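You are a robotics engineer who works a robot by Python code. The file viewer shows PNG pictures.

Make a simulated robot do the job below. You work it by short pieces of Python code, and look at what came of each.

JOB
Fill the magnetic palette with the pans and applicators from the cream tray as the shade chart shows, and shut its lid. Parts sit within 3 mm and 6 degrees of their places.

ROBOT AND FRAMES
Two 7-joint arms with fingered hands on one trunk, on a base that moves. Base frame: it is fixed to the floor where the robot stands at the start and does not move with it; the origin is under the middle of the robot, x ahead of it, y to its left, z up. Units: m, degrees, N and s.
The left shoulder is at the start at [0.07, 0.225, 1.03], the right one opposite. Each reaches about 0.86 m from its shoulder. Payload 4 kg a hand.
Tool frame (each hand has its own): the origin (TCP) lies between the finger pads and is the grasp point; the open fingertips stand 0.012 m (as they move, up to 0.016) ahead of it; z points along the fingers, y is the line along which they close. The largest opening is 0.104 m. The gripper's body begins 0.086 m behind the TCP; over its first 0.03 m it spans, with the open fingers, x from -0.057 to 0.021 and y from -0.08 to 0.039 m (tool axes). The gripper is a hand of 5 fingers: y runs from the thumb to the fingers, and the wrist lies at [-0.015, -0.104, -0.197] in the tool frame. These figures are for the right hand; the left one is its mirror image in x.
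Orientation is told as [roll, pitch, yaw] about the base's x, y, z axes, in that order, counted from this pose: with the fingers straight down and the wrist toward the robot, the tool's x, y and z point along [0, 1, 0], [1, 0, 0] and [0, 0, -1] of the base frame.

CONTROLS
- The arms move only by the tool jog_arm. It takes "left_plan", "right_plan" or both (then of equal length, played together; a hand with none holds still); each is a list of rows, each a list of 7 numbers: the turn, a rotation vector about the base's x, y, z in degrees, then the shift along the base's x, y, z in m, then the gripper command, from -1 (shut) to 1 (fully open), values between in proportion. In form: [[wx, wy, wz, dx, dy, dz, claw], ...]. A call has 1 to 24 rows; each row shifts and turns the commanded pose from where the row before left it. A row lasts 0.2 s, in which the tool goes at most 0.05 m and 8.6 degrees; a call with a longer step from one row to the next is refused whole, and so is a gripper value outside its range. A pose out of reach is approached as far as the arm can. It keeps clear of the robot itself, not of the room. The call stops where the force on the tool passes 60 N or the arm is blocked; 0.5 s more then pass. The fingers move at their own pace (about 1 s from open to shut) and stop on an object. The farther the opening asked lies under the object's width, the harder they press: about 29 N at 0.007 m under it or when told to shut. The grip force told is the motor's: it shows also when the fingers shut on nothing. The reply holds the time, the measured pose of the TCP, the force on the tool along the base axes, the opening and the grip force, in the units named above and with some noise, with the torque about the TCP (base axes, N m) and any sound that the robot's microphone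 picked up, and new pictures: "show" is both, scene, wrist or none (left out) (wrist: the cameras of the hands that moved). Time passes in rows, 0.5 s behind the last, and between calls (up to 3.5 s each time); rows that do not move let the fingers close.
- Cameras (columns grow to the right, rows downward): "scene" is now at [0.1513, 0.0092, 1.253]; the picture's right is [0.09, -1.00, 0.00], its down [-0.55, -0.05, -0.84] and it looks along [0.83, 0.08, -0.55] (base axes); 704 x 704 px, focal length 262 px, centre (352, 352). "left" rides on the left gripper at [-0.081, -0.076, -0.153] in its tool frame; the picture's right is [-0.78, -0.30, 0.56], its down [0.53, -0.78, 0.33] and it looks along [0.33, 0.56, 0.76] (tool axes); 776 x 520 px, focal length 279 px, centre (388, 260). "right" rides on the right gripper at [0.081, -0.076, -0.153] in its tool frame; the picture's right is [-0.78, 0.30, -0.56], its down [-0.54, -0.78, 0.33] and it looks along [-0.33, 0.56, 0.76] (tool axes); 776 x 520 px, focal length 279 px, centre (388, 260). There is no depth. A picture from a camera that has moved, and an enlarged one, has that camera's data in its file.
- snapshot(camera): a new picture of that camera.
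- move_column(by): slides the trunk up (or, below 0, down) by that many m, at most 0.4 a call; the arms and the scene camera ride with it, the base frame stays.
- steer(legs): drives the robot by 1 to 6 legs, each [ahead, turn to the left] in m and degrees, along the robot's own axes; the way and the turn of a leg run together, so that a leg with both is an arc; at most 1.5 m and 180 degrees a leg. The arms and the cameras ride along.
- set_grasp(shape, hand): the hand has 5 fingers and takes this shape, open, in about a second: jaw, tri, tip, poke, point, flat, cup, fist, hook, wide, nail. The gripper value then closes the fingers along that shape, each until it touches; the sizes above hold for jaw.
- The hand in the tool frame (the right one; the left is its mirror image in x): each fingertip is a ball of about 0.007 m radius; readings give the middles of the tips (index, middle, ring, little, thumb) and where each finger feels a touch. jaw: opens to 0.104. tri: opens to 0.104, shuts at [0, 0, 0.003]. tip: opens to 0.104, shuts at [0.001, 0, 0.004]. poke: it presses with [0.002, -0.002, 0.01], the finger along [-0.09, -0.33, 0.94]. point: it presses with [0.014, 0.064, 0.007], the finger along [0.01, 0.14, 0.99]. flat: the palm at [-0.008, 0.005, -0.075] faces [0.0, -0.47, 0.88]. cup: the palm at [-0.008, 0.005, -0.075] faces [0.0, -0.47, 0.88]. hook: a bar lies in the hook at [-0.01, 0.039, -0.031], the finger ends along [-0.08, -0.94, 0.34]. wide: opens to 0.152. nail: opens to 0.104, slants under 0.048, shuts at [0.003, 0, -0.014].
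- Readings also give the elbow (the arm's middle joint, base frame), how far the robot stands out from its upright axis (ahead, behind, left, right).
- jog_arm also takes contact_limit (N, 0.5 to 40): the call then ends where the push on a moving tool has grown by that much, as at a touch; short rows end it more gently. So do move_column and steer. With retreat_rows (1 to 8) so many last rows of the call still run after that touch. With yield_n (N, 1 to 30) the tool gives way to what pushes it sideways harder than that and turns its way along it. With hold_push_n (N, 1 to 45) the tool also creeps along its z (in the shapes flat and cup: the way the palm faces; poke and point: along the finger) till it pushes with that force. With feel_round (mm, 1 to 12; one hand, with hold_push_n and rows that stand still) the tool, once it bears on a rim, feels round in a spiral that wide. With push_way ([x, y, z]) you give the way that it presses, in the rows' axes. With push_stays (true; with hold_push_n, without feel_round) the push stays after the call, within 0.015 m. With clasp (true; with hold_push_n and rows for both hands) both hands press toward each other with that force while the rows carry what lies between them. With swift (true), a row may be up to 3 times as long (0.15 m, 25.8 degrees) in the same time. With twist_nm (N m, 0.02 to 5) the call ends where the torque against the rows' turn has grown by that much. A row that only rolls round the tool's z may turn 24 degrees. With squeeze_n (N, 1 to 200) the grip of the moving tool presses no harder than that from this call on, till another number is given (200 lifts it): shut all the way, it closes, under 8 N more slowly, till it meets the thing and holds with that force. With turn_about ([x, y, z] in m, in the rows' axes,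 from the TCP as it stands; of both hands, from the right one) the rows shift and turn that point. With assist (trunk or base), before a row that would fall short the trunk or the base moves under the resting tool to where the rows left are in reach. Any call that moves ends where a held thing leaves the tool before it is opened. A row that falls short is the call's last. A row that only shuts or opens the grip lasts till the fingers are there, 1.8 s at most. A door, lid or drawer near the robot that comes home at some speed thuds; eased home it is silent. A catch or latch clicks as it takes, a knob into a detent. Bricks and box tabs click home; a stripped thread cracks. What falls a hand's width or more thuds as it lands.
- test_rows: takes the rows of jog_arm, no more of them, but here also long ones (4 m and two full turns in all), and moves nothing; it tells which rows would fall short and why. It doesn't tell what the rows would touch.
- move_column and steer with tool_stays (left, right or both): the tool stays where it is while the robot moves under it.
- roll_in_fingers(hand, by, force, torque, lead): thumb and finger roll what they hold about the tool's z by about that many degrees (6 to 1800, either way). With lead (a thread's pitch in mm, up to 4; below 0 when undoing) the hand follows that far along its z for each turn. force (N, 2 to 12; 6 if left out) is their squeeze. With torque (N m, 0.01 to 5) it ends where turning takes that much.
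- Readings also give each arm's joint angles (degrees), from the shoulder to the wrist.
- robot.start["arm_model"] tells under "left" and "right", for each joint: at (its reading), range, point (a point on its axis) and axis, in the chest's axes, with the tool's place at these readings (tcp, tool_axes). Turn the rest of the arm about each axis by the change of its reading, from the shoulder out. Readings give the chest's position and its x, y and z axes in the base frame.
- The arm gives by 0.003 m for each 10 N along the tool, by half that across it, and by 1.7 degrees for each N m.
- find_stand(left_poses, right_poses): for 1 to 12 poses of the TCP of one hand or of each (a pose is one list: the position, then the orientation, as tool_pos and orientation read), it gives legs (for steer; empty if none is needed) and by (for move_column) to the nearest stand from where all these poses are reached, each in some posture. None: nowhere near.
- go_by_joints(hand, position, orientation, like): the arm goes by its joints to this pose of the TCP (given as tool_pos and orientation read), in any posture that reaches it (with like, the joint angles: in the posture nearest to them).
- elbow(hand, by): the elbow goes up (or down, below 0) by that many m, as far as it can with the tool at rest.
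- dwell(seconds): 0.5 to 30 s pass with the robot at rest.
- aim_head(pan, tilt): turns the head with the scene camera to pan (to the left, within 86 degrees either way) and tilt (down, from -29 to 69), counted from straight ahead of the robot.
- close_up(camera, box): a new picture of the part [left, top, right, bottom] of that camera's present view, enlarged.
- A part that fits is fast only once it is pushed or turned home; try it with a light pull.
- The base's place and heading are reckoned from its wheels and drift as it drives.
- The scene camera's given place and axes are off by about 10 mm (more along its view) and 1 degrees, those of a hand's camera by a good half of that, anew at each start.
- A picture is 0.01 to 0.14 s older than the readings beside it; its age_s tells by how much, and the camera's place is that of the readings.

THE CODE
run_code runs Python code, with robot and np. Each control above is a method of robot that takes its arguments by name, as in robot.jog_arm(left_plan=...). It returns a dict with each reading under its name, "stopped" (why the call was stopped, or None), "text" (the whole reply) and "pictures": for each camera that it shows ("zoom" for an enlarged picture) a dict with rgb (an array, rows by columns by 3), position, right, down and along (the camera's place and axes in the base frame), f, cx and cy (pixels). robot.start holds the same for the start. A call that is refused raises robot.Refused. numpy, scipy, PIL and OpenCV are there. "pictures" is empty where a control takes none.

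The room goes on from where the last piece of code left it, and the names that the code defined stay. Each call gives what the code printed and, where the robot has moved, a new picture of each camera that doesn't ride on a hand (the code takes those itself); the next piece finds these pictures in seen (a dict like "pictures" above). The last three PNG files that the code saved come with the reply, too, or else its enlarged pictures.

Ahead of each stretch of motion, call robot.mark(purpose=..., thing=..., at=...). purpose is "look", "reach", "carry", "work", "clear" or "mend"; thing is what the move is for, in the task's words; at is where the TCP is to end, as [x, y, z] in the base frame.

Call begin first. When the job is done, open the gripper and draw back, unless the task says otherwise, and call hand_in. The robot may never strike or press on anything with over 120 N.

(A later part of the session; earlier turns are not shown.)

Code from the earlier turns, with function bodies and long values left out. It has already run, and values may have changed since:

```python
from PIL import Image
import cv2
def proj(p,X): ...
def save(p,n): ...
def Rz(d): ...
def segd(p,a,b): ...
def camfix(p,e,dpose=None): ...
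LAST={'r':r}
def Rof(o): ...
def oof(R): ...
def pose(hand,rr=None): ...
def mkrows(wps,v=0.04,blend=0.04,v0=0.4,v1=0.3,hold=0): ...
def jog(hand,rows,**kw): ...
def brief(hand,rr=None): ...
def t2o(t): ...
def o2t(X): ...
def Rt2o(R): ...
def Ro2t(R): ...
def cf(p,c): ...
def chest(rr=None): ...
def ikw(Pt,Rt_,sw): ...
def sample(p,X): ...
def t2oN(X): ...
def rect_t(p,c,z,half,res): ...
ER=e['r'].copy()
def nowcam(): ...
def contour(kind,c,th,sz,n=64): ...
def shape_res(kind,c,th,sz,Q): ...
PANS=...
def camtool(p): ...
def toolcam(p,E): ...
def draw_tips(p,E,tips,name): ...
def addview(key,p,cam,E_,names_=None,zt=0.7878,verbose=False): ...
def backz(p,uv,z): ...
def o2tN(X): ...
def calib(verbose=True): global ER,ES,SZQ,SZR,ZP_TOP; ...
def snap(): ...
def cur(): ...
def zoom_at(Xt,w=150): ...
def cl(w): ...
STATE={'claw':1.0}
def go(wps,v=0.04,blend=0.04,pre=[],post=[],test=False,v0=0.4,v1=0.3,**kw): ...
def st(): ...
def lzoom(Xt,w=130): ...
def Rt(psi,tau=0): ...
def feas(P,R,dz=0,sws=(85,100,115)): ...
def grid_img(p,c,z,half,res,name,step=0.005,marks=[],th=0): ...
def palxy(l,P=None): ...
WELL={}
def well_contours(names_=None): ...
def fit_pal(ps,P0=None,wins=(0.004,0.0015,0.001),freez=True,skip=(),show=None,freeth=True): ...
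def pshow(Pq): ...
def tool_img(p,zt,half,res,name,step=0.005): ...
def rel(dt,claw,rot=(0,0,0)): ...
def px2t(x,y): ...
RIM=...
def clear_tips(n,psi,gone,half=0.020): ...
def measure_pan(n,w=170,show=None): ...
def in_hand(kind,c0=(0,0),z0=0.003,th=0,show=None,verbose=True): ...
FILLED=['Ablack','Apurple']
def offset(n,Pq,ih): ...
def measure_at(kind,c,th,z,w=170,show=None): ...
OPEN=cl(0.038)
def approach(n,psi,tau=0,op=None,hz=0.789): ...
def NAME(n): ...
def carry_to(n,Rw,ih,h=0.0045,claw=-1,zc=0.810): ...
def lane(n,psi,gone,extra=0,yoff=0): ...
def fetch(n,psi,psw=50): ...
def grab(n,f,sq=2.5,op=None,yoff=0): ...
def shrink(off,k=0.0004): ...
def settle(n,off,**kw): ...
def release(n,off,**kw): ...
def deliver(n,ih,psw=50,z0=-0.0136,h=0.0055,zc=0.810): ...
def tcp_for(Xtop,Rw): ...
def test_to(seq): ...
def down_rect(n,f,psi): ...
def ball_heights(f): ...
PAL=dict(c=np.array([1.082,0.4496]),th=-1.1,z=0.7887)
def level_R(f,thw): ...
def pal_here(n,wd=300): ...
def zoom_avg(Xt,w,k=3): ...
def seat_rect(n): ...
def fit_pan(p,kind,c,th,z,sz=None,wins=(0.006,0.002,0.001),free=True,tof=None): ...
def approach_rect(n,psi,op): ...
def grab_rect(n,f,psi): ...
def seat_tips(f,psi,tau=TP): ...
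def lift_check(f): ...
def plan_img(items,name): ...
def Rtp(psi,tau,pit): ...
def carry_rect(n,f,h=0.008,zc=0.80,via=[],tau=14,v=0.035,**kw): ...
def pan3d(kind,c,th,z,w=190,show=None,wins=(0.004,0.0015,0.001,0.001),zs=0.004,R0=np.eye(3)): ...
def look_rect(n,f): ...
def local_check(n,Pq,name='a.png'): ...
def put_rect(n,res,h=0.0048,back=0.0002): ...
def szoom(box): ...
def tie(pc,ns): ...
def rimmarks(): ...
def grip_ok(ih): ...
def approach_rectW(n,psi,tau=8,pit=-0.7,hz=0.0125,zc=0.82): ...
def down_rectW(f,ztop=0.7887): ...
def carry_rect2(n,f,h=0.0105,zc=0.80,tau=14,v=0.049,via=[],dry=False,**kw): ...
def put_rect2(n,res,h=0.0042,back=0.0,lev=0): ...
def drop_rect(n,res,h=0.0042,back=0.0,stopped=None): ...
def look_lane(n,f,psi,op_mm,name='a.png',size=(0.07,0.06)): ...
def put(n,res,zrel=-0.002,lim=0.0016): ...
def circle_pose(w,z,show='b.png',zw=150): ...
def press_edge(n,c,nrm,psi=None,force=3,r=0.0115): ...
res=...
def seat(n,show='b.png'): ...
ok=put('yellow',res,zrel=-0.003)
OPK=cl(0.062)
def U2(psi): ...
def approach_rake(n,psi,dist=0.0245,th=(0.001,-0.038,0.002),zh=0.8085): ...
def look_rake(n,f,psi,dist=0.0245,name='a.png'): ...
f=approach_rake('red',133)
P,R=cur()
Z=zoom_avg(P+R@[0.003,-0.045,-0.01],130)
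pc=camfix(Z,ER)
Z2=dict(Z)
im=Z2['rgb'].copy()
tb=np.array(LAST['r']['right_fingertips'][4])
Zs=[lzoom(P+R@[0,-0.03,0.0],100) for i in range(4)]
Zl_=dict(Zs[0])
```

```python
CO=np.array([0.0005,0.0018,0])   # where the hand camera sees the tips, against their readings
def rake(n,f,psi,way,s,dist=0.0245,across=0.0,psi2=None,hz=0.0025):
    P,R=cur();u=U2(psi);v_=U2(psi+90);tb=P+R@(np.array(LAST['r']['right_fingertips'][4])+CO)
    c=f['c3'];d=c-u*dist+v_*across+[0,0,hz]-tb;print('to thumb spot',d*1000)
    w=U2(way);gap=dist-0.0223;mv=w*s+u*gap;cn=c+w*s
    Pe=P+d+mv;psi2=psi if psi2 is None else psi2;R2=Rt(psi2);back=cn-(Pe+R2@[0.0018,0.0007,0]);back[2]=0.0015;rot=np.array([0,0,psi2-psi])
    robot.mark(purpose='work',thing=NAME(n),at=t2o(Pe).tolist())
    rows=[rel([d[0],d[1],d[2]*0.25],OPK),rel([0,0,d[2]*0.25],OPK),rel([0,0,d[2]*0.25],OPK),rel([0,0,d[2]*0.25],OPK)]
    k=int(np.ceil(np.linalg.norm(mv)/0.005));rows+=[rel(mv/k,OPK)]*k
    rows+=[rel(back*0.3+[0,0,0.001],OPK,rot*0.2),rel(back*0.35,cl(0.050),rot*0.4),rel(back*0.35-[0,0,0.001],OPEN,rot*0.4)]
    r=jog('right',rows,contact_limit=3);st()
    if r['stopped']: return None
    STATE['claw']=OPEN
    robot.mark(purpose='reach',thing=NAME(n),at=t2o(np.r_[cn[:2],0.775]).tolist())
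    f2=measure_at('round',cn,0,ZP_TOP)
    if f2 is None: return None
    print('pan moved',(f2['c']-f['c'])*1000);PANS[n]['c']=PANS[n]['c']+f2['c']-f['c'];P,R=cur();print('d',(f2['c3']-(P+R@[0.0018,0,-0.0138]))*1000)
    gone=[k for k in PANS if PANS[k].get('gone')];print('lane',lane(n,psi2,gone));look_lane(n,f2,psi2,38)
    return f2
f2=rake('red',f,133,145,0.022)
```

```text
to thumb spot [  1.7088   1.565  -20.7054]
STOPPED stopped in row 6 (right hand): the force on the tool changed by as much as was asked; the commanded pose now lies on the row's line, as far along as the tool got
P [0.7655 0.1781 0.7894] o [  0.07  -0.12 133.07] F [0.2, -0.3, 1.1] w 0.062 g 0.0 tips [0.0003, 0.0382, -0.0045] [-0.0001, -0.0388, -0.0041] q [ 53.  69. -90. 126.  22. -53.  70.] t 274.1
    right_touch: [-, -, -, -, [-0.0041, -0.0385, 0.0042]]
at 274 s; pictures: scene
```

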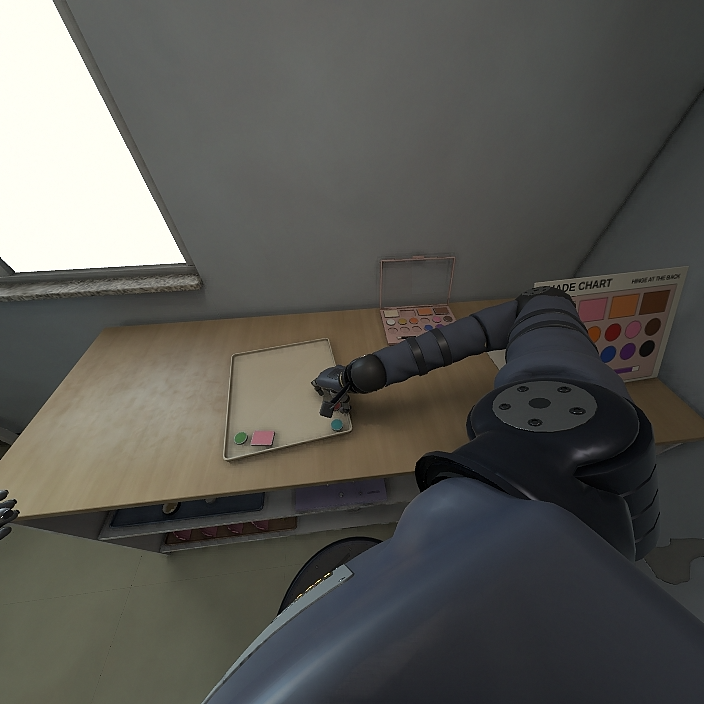

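```python
f2=measure_at('round',f['c'],0,ZP_TOP);P,R=cur()
tb=P+R@(np.array(LAST['r']['right_fingertips'][4])+CO);print((Rz(-133)@(tb-f2['c3'])*1000).round(1),'moved',(f2['c']-f['c'])*1000)
tp=P+R@(np.array([-0.0041,-0.0385,0.0042])+CO);print('touch',tp,[segd(tp[None,:2]-(f2['c']-PANS['red']['c'])[:2],a_,b_) for a_,b_ in RIM])
Z=zoom_avg(tb,170);Z['rgb']=np.clip(Z['rgb']*1.5,0,255).astype(np.uint8);save(Z,'a.png')
pl=robot.snapshot(camera='left')['pictures']['left']
Zs=[lzoom(tb,80) for i in range(4)];Zl_=dict(Zs[0]);Zl_['rgb']=np.clip(np.mean([z_['rgb'] for z_ in Zs],0)*1.4,0,255).astype(np.uint8);save(Zl_,'b.png')
```

```text
c [0.7727 0.17   0.7887] c3 [0.7725 0.169  0.7904] th 0.0 [0.0277] 64 0.03
[-25.5  -0.8   3. ] moved [-1.2532  2.7758  0.    ]
touch [0.7932 0.1538 0.7851] [array([0.287]), array([0.2697]), array([0.0089]), array([0.0585])]
at 274 s; pictures: a.png, b.png
```

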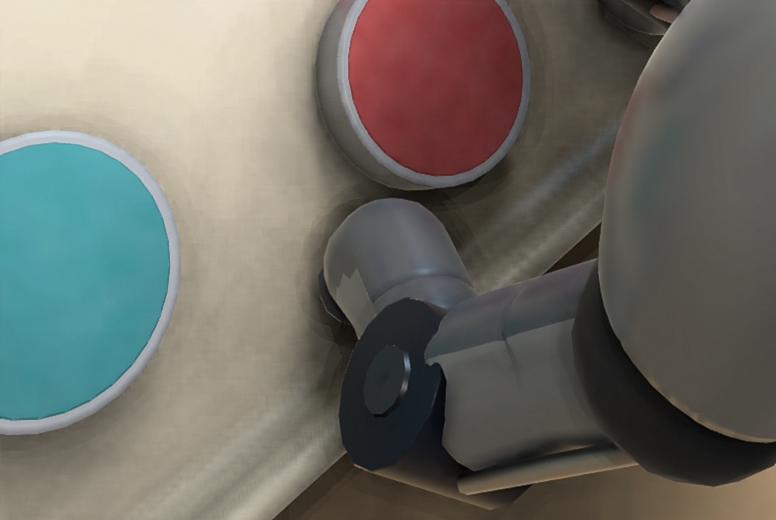

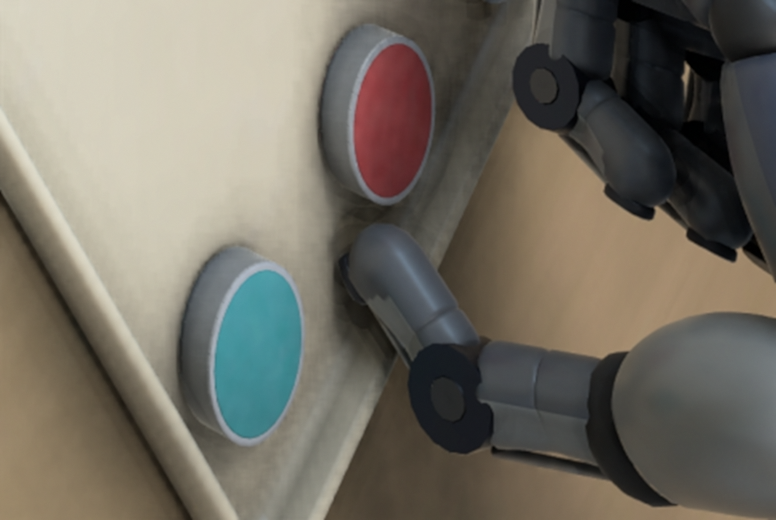

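```python
def rake(n,f,psi,way,s,dist=0.0245,across=0.0,psi2=None,hz=0.0042,down=True):
    P,R=cur();u=U2(psi);v_=U2(psi+90);tb=P+R@(np.array(LAST['r']['right_fingertips'][4])+CO)
    c=f['c3'];d=c-u*dist+v_*across+[0,0,hz]-tb;print('to thumb spot',d*1000)
    w=U2(way);gap=dist-0.0218;mv=w*s+u*gap;cn=c+w*s
    Pe=P+d+mv;psi2=psi if psi2 is None else psi2;R2=Rt(psi2);back=cn-(Pe+R2@[0.0018,0.0007,0]);back[2]=0.0;rot=np.array([0,0,psi2-psi])
    robot.mark(purpose='work',thing=NAME(n),at=t2o(Pe).tolist())
    rows=[rel([d[0],d[1],d[2]*0.25],OPK),rel([0,0,d[2]*0.3],OPK),rel([0,0,d[2]*0.3],OPK),rel([0,0,d[2]*0.15],OPK)] if down else [rel(d,OPK)]
    k=int(np.ceil(np.linalg.norm(mv)/0.005));rows+=[rel(mv/k,OPK)]*k
    rows+=[rel(back*0.3+[0,0,0.001],OPK,rot*0.2),rel(back*0.35,cl(0.050),rot*0.4),rel(back*0.35-[0,0,0.001],OPEN,rot*0.4)]
    r=jog('right',rows,contact_limit=4);st()
    if r['stopped']: return None
    STATE['claw']=OPEN
    robot.mark(purpose='reach',thing=NAME(n),at=t2o(np.r_[cn[:2],0.775]).tolist())
    f2=measure_at('round',cn,0,ZP_TOP)
    if f2 is None: return None
    print('pan moved',(f2['c3']-f['c3'])*1000);PANS[n]['c']=np.r_[(PANS[n]['c']+f2['c3']-f['c3'])[:2],0.7887];P,R=cur();print('d',(f2['c3']-(P+R@[0.0018,0,-0.0138]))*1000)
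    gone=[k for k in PANS if PANS[k].get('gone')];print('lane',lane(n,psi2,gone));look_lane(n,f2,psi2,38)
    return f2
f3=rake('red',f2,133,145,0.022,across=-0.0003,hz=0.0038,down=False)
```

```text
to thumb spot [-1.0476  0.4459  0.8375]
P [0.7572 0.1815 0.7883] o [  0.03  -0.22 133.03] F [0.0, -0.3, 0.1] w 0.0416 g 2.1 tips [0.0014, 0.0281, -0.0136] [0.0012, -0.0278, -0.0151] q [ 53.  67. -89. 126.  22. -54.  70.] t 276.5
c [0.7577 0.1836 0.7887] c3 [0.7577 0.1832 0.7892] th 0.0 [0.0275] 62 0.02
pan moved [-14.82    14.2695  -1.2605]
d [  1.7687   2.9793 -12.8993]
lane 0.0021923769176436653
shift vs map [-0.8195  2.3222]
at 276 s; pictures: scene, a.png
```

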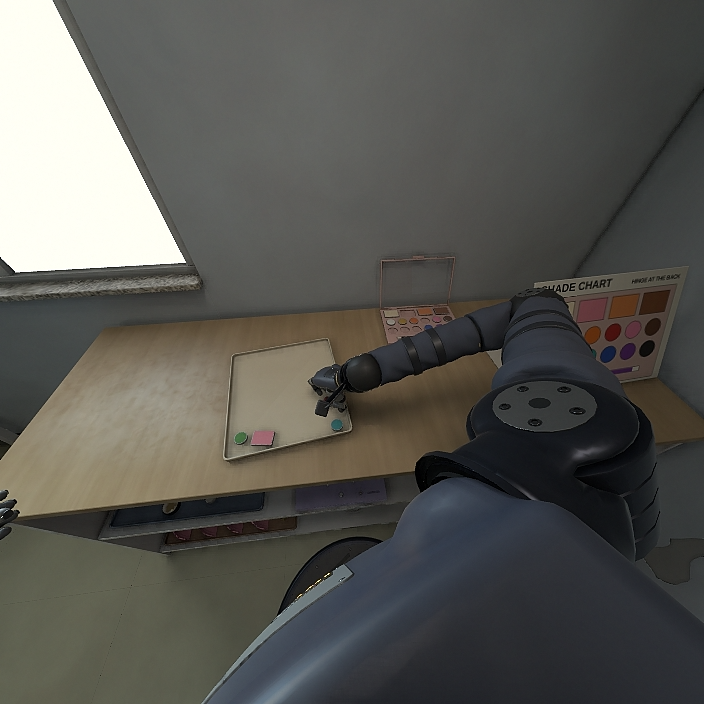

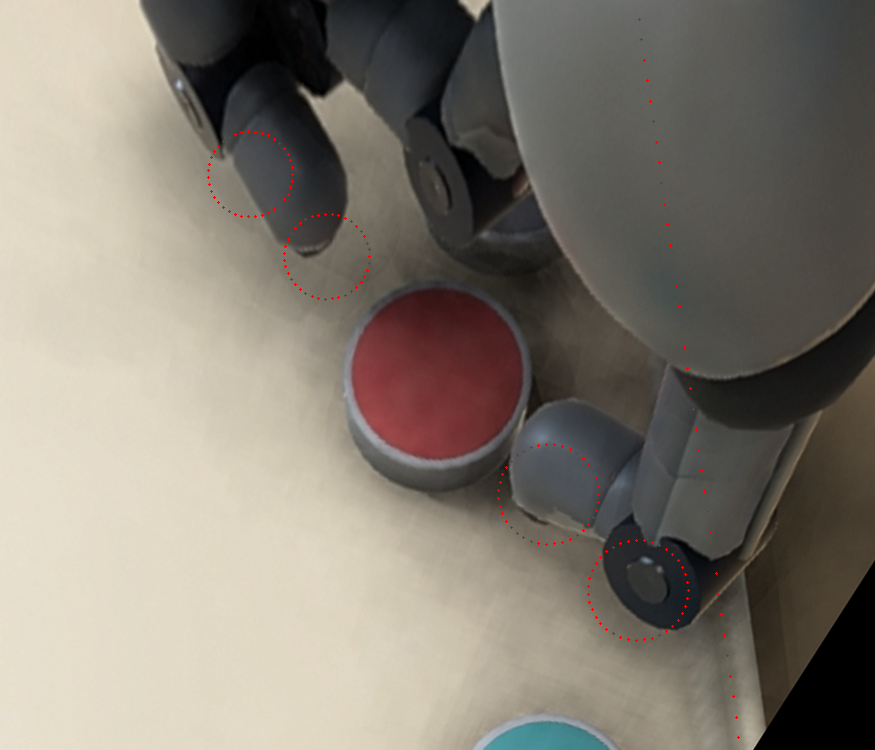

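```python
ih=grab('red',f3,yoff=0.0005)
res=None
if grip_ok(ih):
    res=deliver('red',ih,psw=135,h=0.009)
    save(zoom_at([*palxy(WELL['red'][1]),0.789],330),'b.png')
else: print('grip?')
```

```text
P [0.759  0.1856 0.7758] o [  0.07  -0.25 132.95] F [-0.4, 0.1, 2.3] w 0.0277 g 2.7 tips [0.002, 0.0183, -0.0141] [0.0026, -0.022, -0.0153] q [ 52.  67. -89. 124.  21. -52.  70.] t 278.6
    right_touch: [[0.0046, 0.0149, -0.0118], -, -, -, [0.0031, -0.0159, -0.0144]]
in hand [  2.6138   0.4988 -13.92  ] tilt [ 0.6 -0.2] th 0.0 64 0.033
P [1.1047 0.4681 0.7906] o [ -0.11  -0.08 134.98] F [0.2, -0.3, -0.1] w 0.0264 g 2.6 tips [0.0028, 0.0195, -0.0148] [0.0026, -0.022, -0.0153] q [ 55.  71. -80.  38. 141. -47. -71.] t 282.0
    right_touch: [[0.0033, 0.0144, -0.0136], -, -, -, [0.0029, -0.0159, -0.0155]]
in hand [  2.6646   0.9171 -13.1289] tilt [ 2.2 -0.5] th 0.0 60 0.049
PAL c [1.0819 0.449 ] th -1.08 z 0.7893 grow -0.01 n 307/342 rms 0.12
offset mm [ 0.1  -1.88  6.68] pan tilt [-2.   1.1]
at 282 s; pictures: scene, a.png, b.png
```

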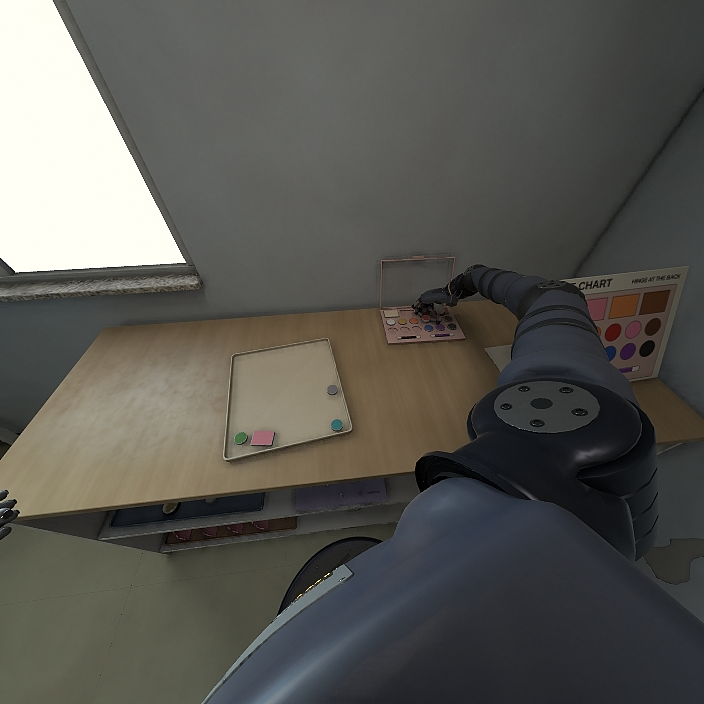

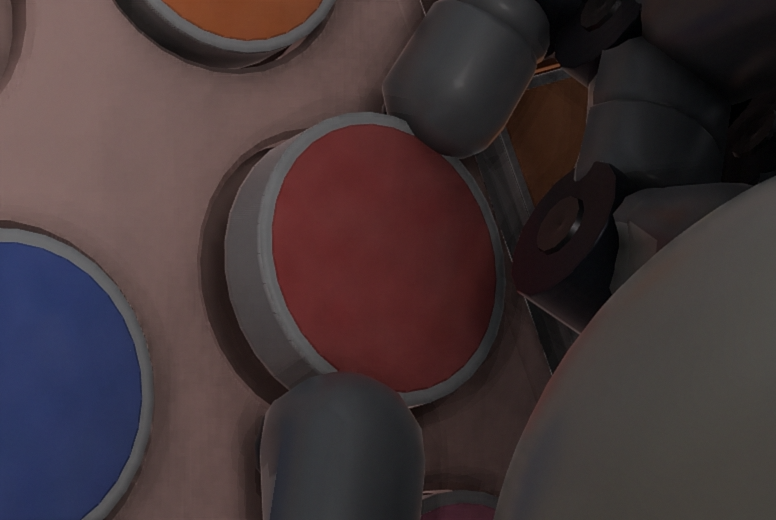

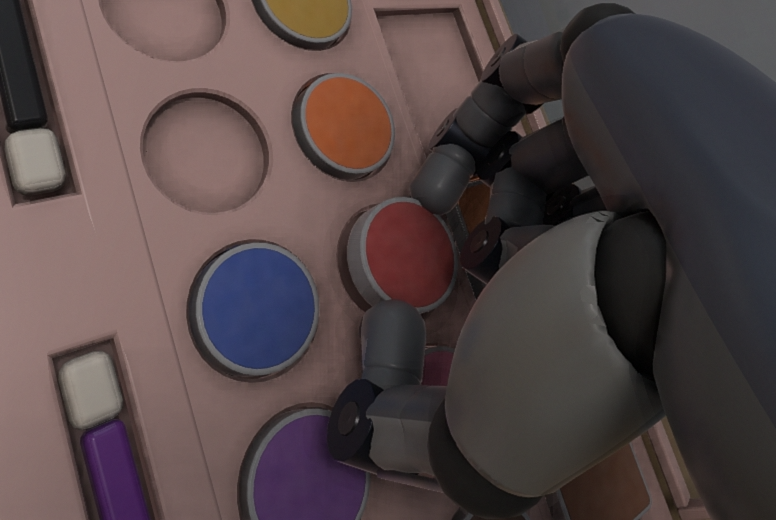

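```python
ok=put('red',res,zrel=-0.0022);print(ok,FILLED)
```

```text
P [1.1033 0.471  0.7859] o [ -0.12  -0.02 134.89] F [0.8, 0.0, -0.9] w 0.0264 g 2.4 tips [0.0028, 0.0195, -0.0148] [0.0026, -0.022, -0.0153] q [ 54.  70. -80.  36. 141. -48. -72.] t 282.8
    right_touch: [[0.0032, 0.0129, -0.0144], -, -, -, [0.0035, -0.0157, -0.0152]]
in hand [  2.6769   0.9088 -13.154 ] tilt [ 2.1 -0.5] th 0.0 59 0.045
PAL c [1.0795 0.4499] th -1.09 z 0.7876 grow -0.00 n 309/341 rms 0.14
offset mm [1.14 0.04 3.72] pan tilt [-1.9  1. ]
P [1.1025 0.4706 0.7861] o [ -0.29  -0.16 134.96] F [0.8, -0.5, -0.7] w 0.0352 g 0.1 tips [0.0021, 0.0244, -0.0132] [0.0021, -0.0261, -0.0153] q [ 54.  70. -80.  36. 141. -48. -72.] t 284.5
PAL c [1.0799 0.4493] th -1.02 z 0.7887 grow -0.02 n 281/315 rms 0.11
c [1.1001 0.4691 0.7924] tilt [ 0.2 -0.2] high side dir [0.54 0.84] 90 0.024
SEAT red [-0.15  0.12  2.9 ] tilt 0.3
True ['Ablack', 'Apurple', 'orange', 'black', 'white', 'brown', 'blue', 'Rorange', 'Rbrown', 'purple', 'Rcream', 'pink', 'yellow', 'red']
at 285 s; pictures: scene, a.png, b.png
```

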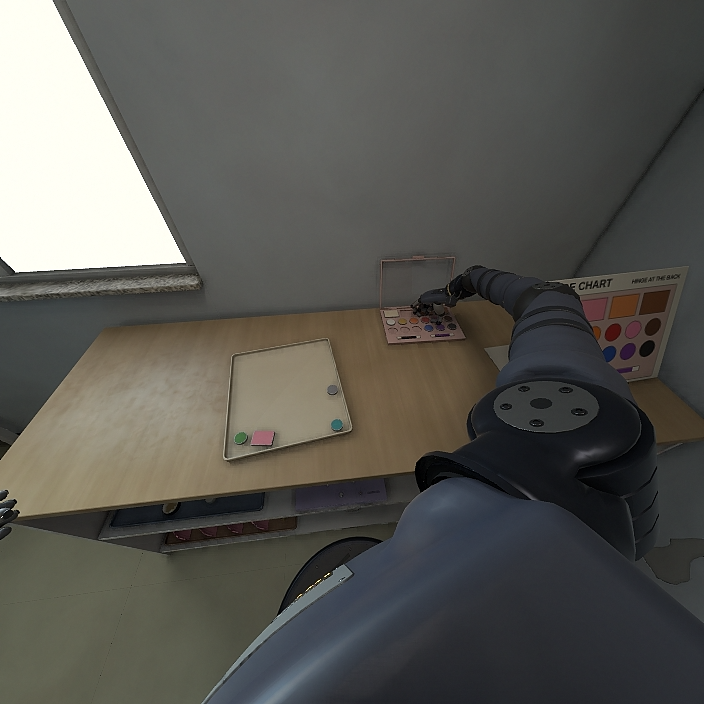

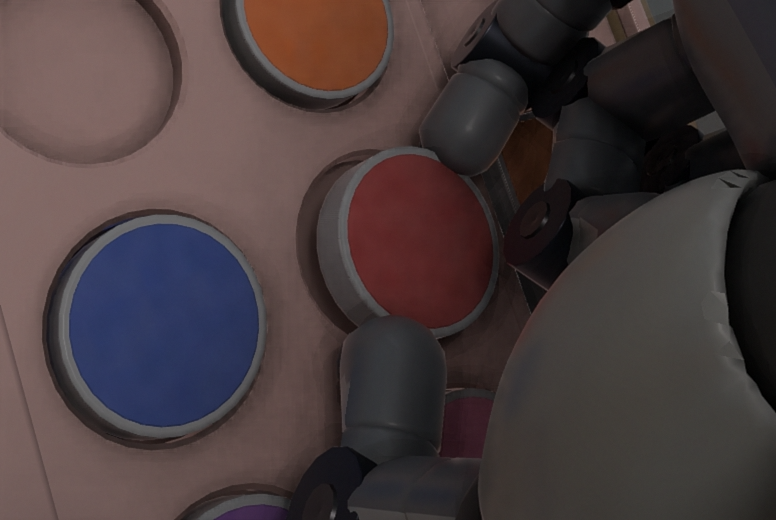

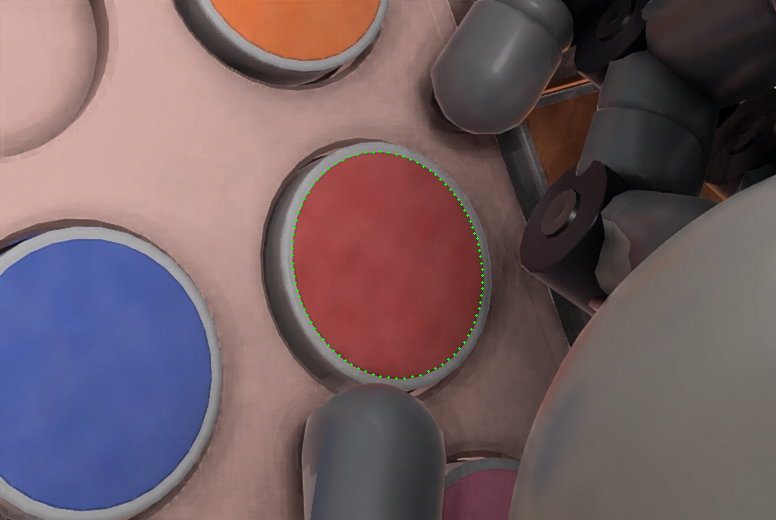

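```python
gone=[k for k in PANS if PANS[k].get('gone')]
print([(ps,round(lane('gray',ps,gone)*1000,1)) for ps in range(90,120,5)])
f=approach('gray',102)
if f is not None:
    P,R=cur();print('d',(f['c3']-(P+R@[0.0018,0,-0.0138]))*1000)
    look_lane('gray',f,102,38)
    g=pan3d('round',f['c'],0,0.7887,show='b.png',wins=(0.002,0.001,0.001,0.0008))
```

```text
[(90, np.float64(9.0)), (95, np.float64(12.8)), (100, np.float64(12.1)), (105, np.float64(8.1)), (110, np.float64(4.0)), (115, np.float64(0.0))]
P [0.7706 0.217  0.7883] o [  0.27   0.57 102.  ] F [-0.3, 0.0, 0.7] w 0.0379 g 0.1 tips [0.0015, 0.0261, -0.0143] [0.0024, -0.0272, -0.0156] q [ 58.  62. -92. 122.  22. -74.  97.] t 287.8
c [0.77   0.2188 0.7887] c3 [0.7695 0.2181 0.79  ] th -0.0 [0.0276] 62 0.02
pan in tool [ 0.8  1.3 -1.7]
d [  0.6444   1.3511 -12.131 ]
shift vs map [0.5735 0.6387]
pan [0.7695 0.2182 0.7899] th 0.0 tilt [-0.  -0.2] in tool [ 0.8  1.4 -1.6] 62 0.020 flat size [0.0276]
at 288 s; pictures: scene, a.png, b.png
```

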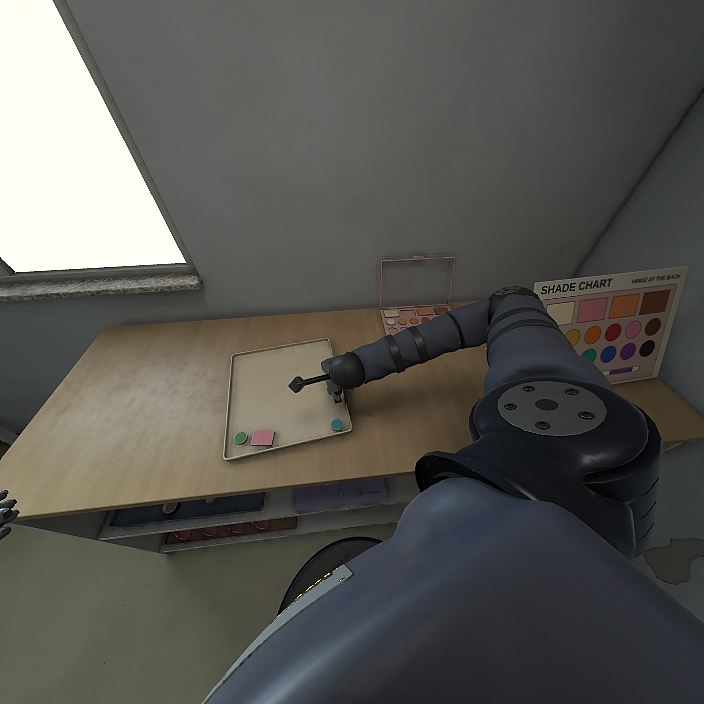

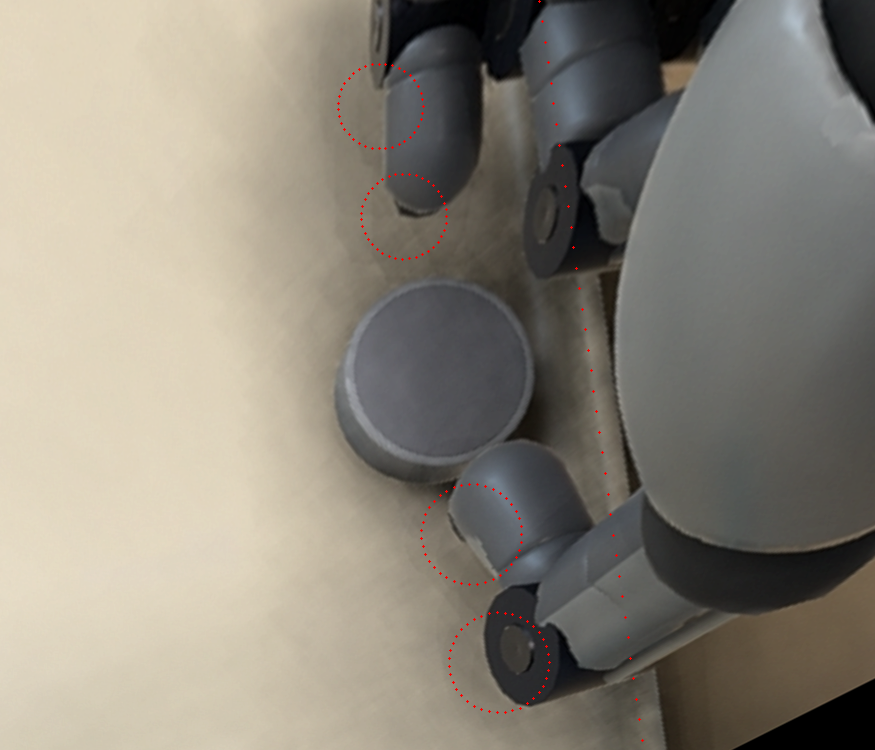

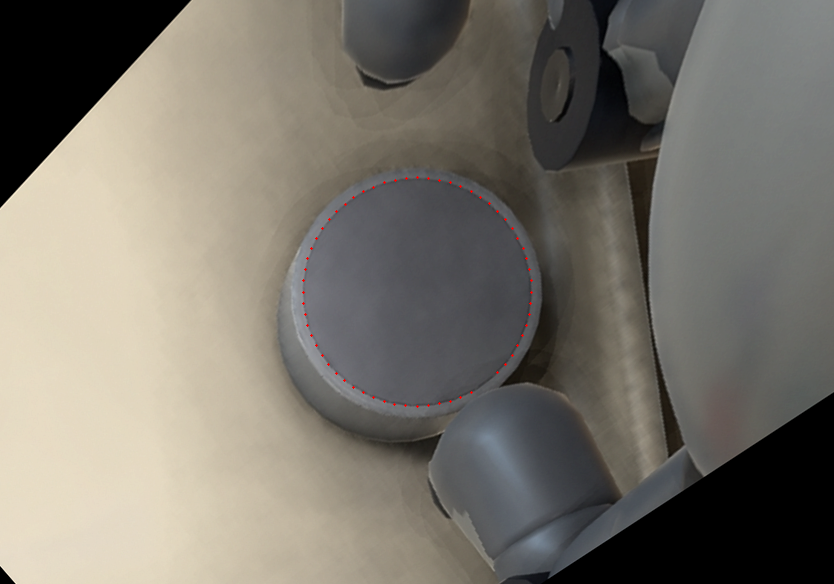

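```python
ih=grab('gray',f,yoff=0.0005)
res=None
if grip_ok(ih):
    res=deliver('gray',ih,psw=125,h=0.008)
    save(zoom_at([*palxy(WELL['gray'][1]),0.789],330),'b.png')
else: print('grip?')
```

```text
P [0.7722 0.2193 0.7755] o [  0.31   0.24 102.02] F [0.6, 0.4, 4.0] w 0.0269 g 2.1 tips [0.002, 0.0196, -0.0138] [0.0018, -0.0225, -0.0147] q [ 57.  61. -92. 121.  21. -73.  97.] t 290.2
    right_touch: [[0.0044, 0.015, -0.0098], -, -, -, [0.0011, -0.0182, -0.0126]]
in hand [  2.4872   0.6355 -14.5841] tilt [-0.2 -0.7] th -0.0 54 0.053
P [0.9839 0.433  0.7893] o [  0.14   0.01 125.17] F [-0.4, -0.3, -0.1] w 0.0264 g 2.5 tips [0.002, 0.0196, -0.0138] [0.0018, -0.0225, -0.0147] q [ 63.  78. -92.  74. 102. -25. -14.] t 292.9
    right_touch: [[0.003, 0.014, -0.0144], -, -, -, [0.0014, -0.0161, -0.0136]]
in hand [  2.6607   0.6457 -13.5707] tilt [-0.2 -1. ] th -0.0 55 0.077
PAL c [1.0808 0.4486] th -0.99 z 0.7909 grow -0.17 n 88/95 rms 0.13
offset mm [0.98 1.8  4.3 ] pan tilt [-0.6 -0.6]
at 293 s; pictures: scene, a.png, b.png
```

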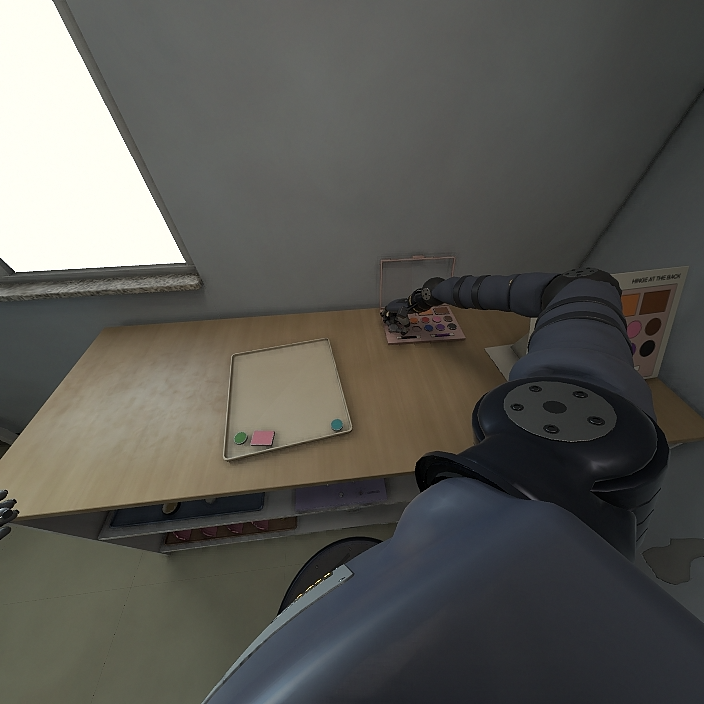

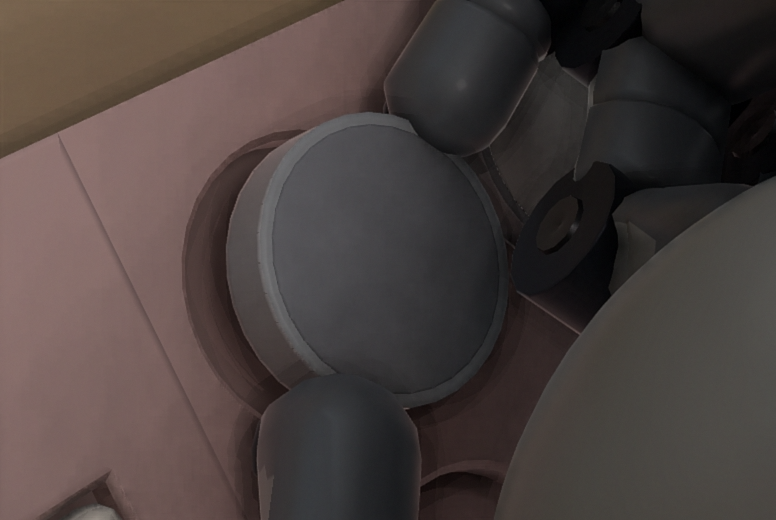

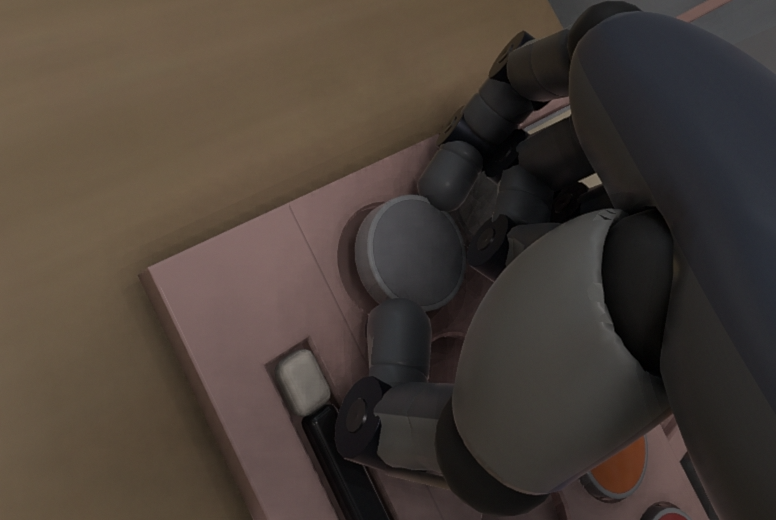

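```python
def pal_here(n,wd=300,show=None):
    w=palxy(WELL[n][1]);Za=zoom_avg([*w,0.789],200);ps=[camfix(Za,ER)]
    pts=np.vstack([c[1] for c in well_contours()]);uv=proj(camfix(LAST['p'],ER),t2oN(np.c_[palxy(pts),np.full(len(pts),0.789)]))
    for box in ([150,60,450,261],[150,240,450,441],[330,30,630,231],[250,319,550,520],[0,150,300,351]):
        m=(uv[:,0]>box[0])&(uv[:,0]<box[2])&(uv[:,1]>box[1])&(uv[:,1]<box[3])
        if m.sum()>15: ps.append(camfix(robot.close_up(camera='right',box=box)['pictures']['zoom'],ER))
    Pq=fit_pal(ps,skip=FILLED,wins=(0.004,0.0015));Pq0=dict(Pq);Pq0['z']=PAL['z'];Pq0['th']=PAL['th']
    cam=o2t(ps[0]['position']);Pq0['c']=Pq['c']+(w-cam[:2])*(Pq['z']-PAL['z'])/(cam[2]-Pq['z'])
    Pq=fit_pal(ps,P0=Pq0,skip=[k for k in FILLED if k[0]!='A'],wins=(0.002,0.001,0.0008));pshow(Pq)
    if show:
        cs=[np.c_[palxy(c[1],Pq),np.zeros(len(c[1]))] for c in well_contours()]
        Z=camfix(zoom_avg([*w,0.789],330),ER);Z['rgb']=np.clip(Z['rgb']*1.6,0,255).astype(np.uint8)
        grid_img(Z,palxy(WELL[n][1],Pq),Pq['z'],(0.06,0.06),0.00014,show,step=0,marks=cs,th=Pq['th'])
    return Pq,Za
snap();Pq,Za=pal_here('gray',show='a.png');off=offset('gray',Pq,res[1])
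for k in ['orange','red']:
    w2=palxy(WELL[k][1],Pq)
    try: c2,n2=circle_pose(w2,Pq['z']+0.004,show=None,zw=130);print(k,(c2-np.r_[w2,Pq['z']+0.0007])*1000)
    except Exception as ex: print(k,ex)
```

```text
PAL c [1.0806 0.4483] th -1.12 z 0.7911 grow -0.11 n 134/145 rms 0.14
offset mm [1.21 1.84 4.05] pan tilt [-0.6 -0.6]
c [1.0667 0.4757 0.7868] tilt [ 1.8 -2.7] high side dir [0.83 0.56] 30 0.076
orange [ 5.6958  7.0207 -5.0097]
c [1.1028 0.4696 0.7929] tilt [ 0.1 -0.3] high side dir [0.99 0.17] 80 0.040
red [1.7749 1.6391 1.0414]
at 293 s; pictures: a.png
```

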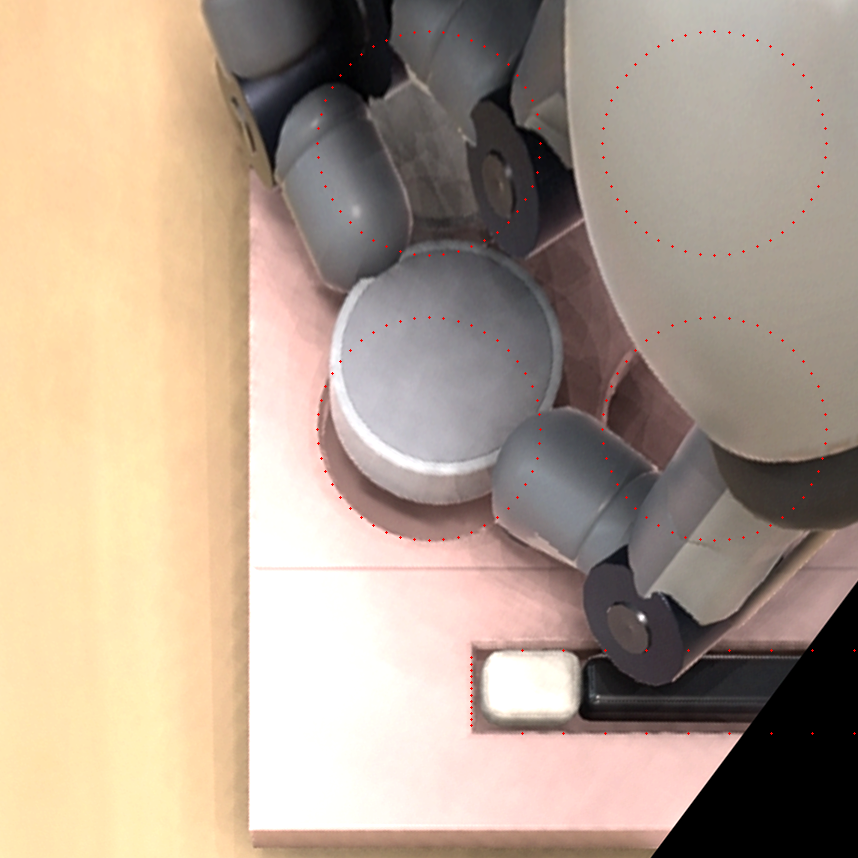

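```python
ZFIX={'z':None}
def pal_here(n,wd=300,show=None):
    w=palxy(WELL[n][1]);Za=zoom_avg([*w,0.789],200);ps=[camfix(Za,ER)]
    pts=np.vstack([c[1] for c in well_contours()]);uv=proj(camfix(LAST['p'],ER),t2oN(np.c_[palxy(pts),np.full(len(pts),0.789)]))
    for box in ([150,60,450,261],[150,240,450,441],[330,30,630,231],[250,319,550,520],[0,150,300,351]):
        m=(uv[:,0]>box[0])&(uv[:,0]<box[2])&(uv[:,1]>box[1])&(uv[:,1]<box[3])
        if m.sum()>15: ps.append(camfix(robot.close_up(camera='right',box=box)['pictures']['zoom'],ER))
    P0=dict(PAL);z_=ZFIX['z']() if ZFIX['z'] else None
    if z_ is not None: P0['z']=z_
    Pq=fit_pal(ps,P0=P0,skip=FILLED,freez=z_ is None,freeth=z_ is None);pshow(Pq)
    if show:
        cs=[np.c_[palxy(c[1],Pq),np.zeros(len(c[1]))] for c in well_contours()]
        Z=camfix(zoom_avg([*w,0.789],330),ER);Z['rgb']=np.clip(Z['rgb']*1.4,0,255).astype(np.uint8)
        grid_img(Z,palxy(WELL[n][1],Pq),Pq['z'],(0.06,0.06),0.00014,show,step=0,marks=cs,th=Pq['th'])
    return Pq,Za
def z_from(ks,zw=150):
    def fn():
        zs=[]
        for k in ks:
            c2,n2=circle_pose(palxy(WELL[k][1]),0.7925,show=None,zw=zw)
            if n2[2]>np.cos(np.radians(1.0)) and abs(c2[2]-0.7925)<0.003: zs.append(c2[2]-0.0036)
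        return float(np.mean(zs)) if zs else None
    return fn
ZFIX['z']=z_from(['red'],130)
snap();Pq,Za=pal_here('gray',show='a.png');off=offset('gray',Pq,res[1]);res=(off,res[1],Pq)
```

```text
c [1.1029 0.4697 0.7927] tilt [ 0.1 -0.4] high side dir [0.96 0.29] 80 0.038
PAL c [1.0818 0.4496] th -1.10 z 0.7891 grow 0.08 n 73/91 rms 0.16
offset mm [0.   0.54 6.05] pan tilt [-0.6 -0.6]
at 293 s; pictures: a.png
```

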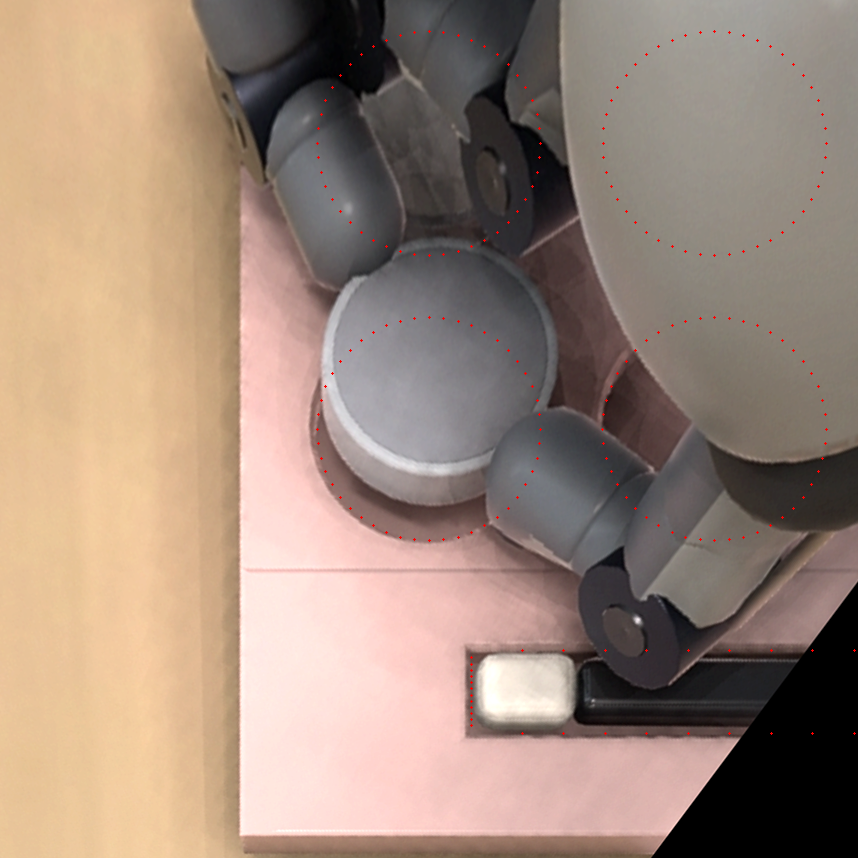

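```python
off=res[0]+[0.0004,0.0002,0];res=(off,res[1],res[2])
ok=put('gray',res,zrel=-0.0035);print(ok,FILLED)
```

```text
P [0.9834 0.4316 0.7861] o [ -0.06  -0.15 125.14] F [0.2, -0.1, 0.1] w 0.0355 g 0.1 tips [0.0018, 0.0247, -0.0139] [0.003, -0.0274, -0.0145] q [ 63.  77. -92.  74. 102. -24. -14.] t 294.7
c [1.1019 0.4691 0.7937] tilt [ 0.3 -0.3] high side dir [0.75 0.67] 76 0.035
PAL c [1.0808 0.449 ] th -1.10 z 0.7901 grow -0.00 n 54/57 rms 0.11
pan [0.9801 0.4313 0.7941] th 0.0 tilt [ 0.3 -0.3] in tool [ 2.9  1.6 -8. ] 63 0.034 flat size [0.0274]
SEAT gray [-0.37  0.35  3.34] tilt 0.4
True ['Ablack', 'Apurple', 'orange', 'black', 'white', 'brown', 'blue', 'Rorange', 'Rbrown', 'purple', 'Rcream', 'pink', 'yellow', 'red', 'gray']
at 295 s; pictures: scene, b.png
```

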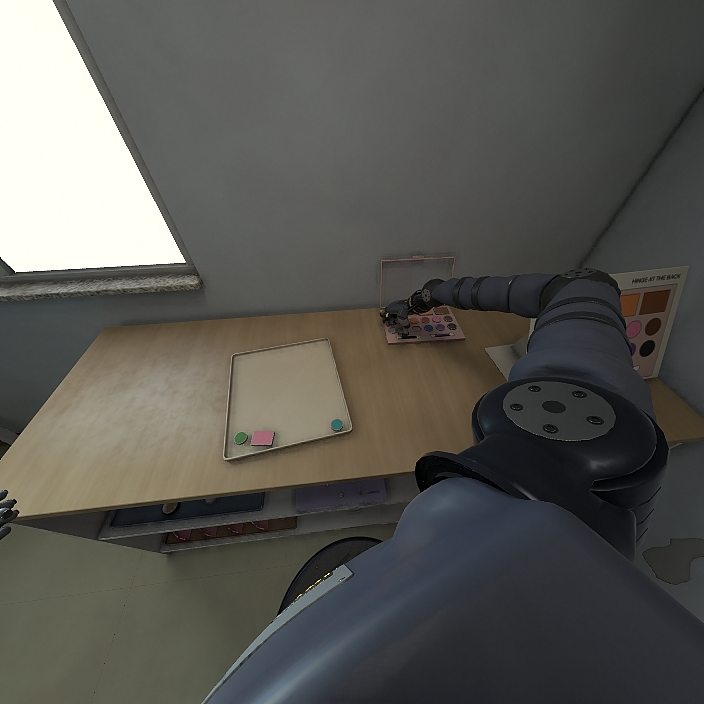

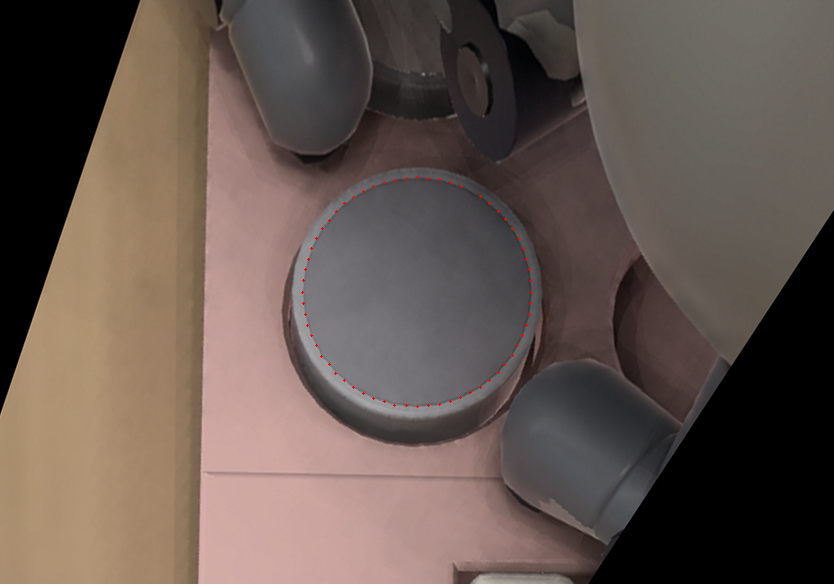

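```python
print(o2t(pose('left')[0]))
THK=(0.0004,-0.037,-0.004)
f=approach_rake('green',98,th=THK,zh=0.8015,dist=0.0255)
if f is not None:
    look_rake('green',f,98,dist=0.0255)
```

```text
[ 0.3375 -0.0664  1.0007]
P [0.5438 0.1144 0.7993] o [-0.14  0.24 97.88] F [0.4, 0.1, 0.6] w 0.0617 g 0.1 tips [0.0006, 0.0382, -0.0041] [0.0001, -0.0394, -0.0036] q [  62.   16.  -90.  101.   27. -100.  108.] t 298.5
c [0.5462 0.104  0.7887] c3 [0.5463 0.1041 0.7886] th 0.0 [0.0274] 64 0.03
thumb - pan [  2.7638 -28.7314  14.4588] along/across [-28.8   1.3  14.5]
shift vs map [1.5293 0.7024]
at 299 s; pictures: scene, a.png
```

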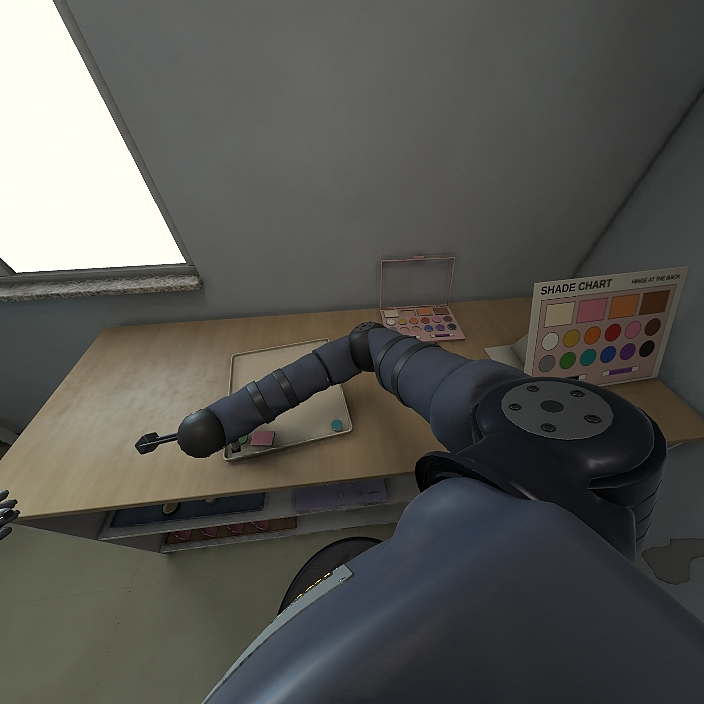

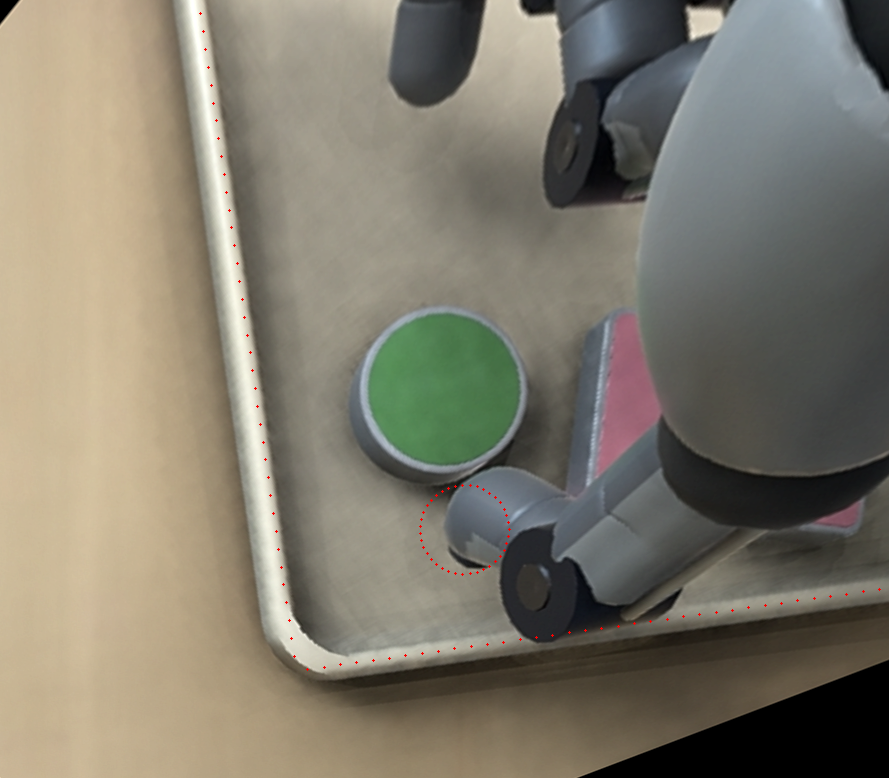

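```python
f3=rake('green',f,98,97,0.018,dist=0.0255,hz=0.0042)
```

```text
to thumb spot [  1.5271   1.7651 -10.25  ]
P [0.5469 0.1213 0.7885] o [-0.15  0.1  97.78] F [0.0, 0.5, -0.4] w 0.0422 g 2.6 tips [0.0014, 0.0267, -0.0138] [0.0021, -0.0287, -0.0149] q [ 62.  17. -92. 100.  27. -98. 108.] t 301.5
c [0.5456 0.1204 0.7887] c3 [0.5456 0.1204 0.7887] th 0.0 [0.0274] 64 0.04
pan moved [-0.6826 16.359   0.0919]
d [  0.5578  -0.6124 -13.5882]
lane 0.0053100860418117835
shift vs map [1.5656 0.7382]
at 301 s; pictures: scene, a.png
```

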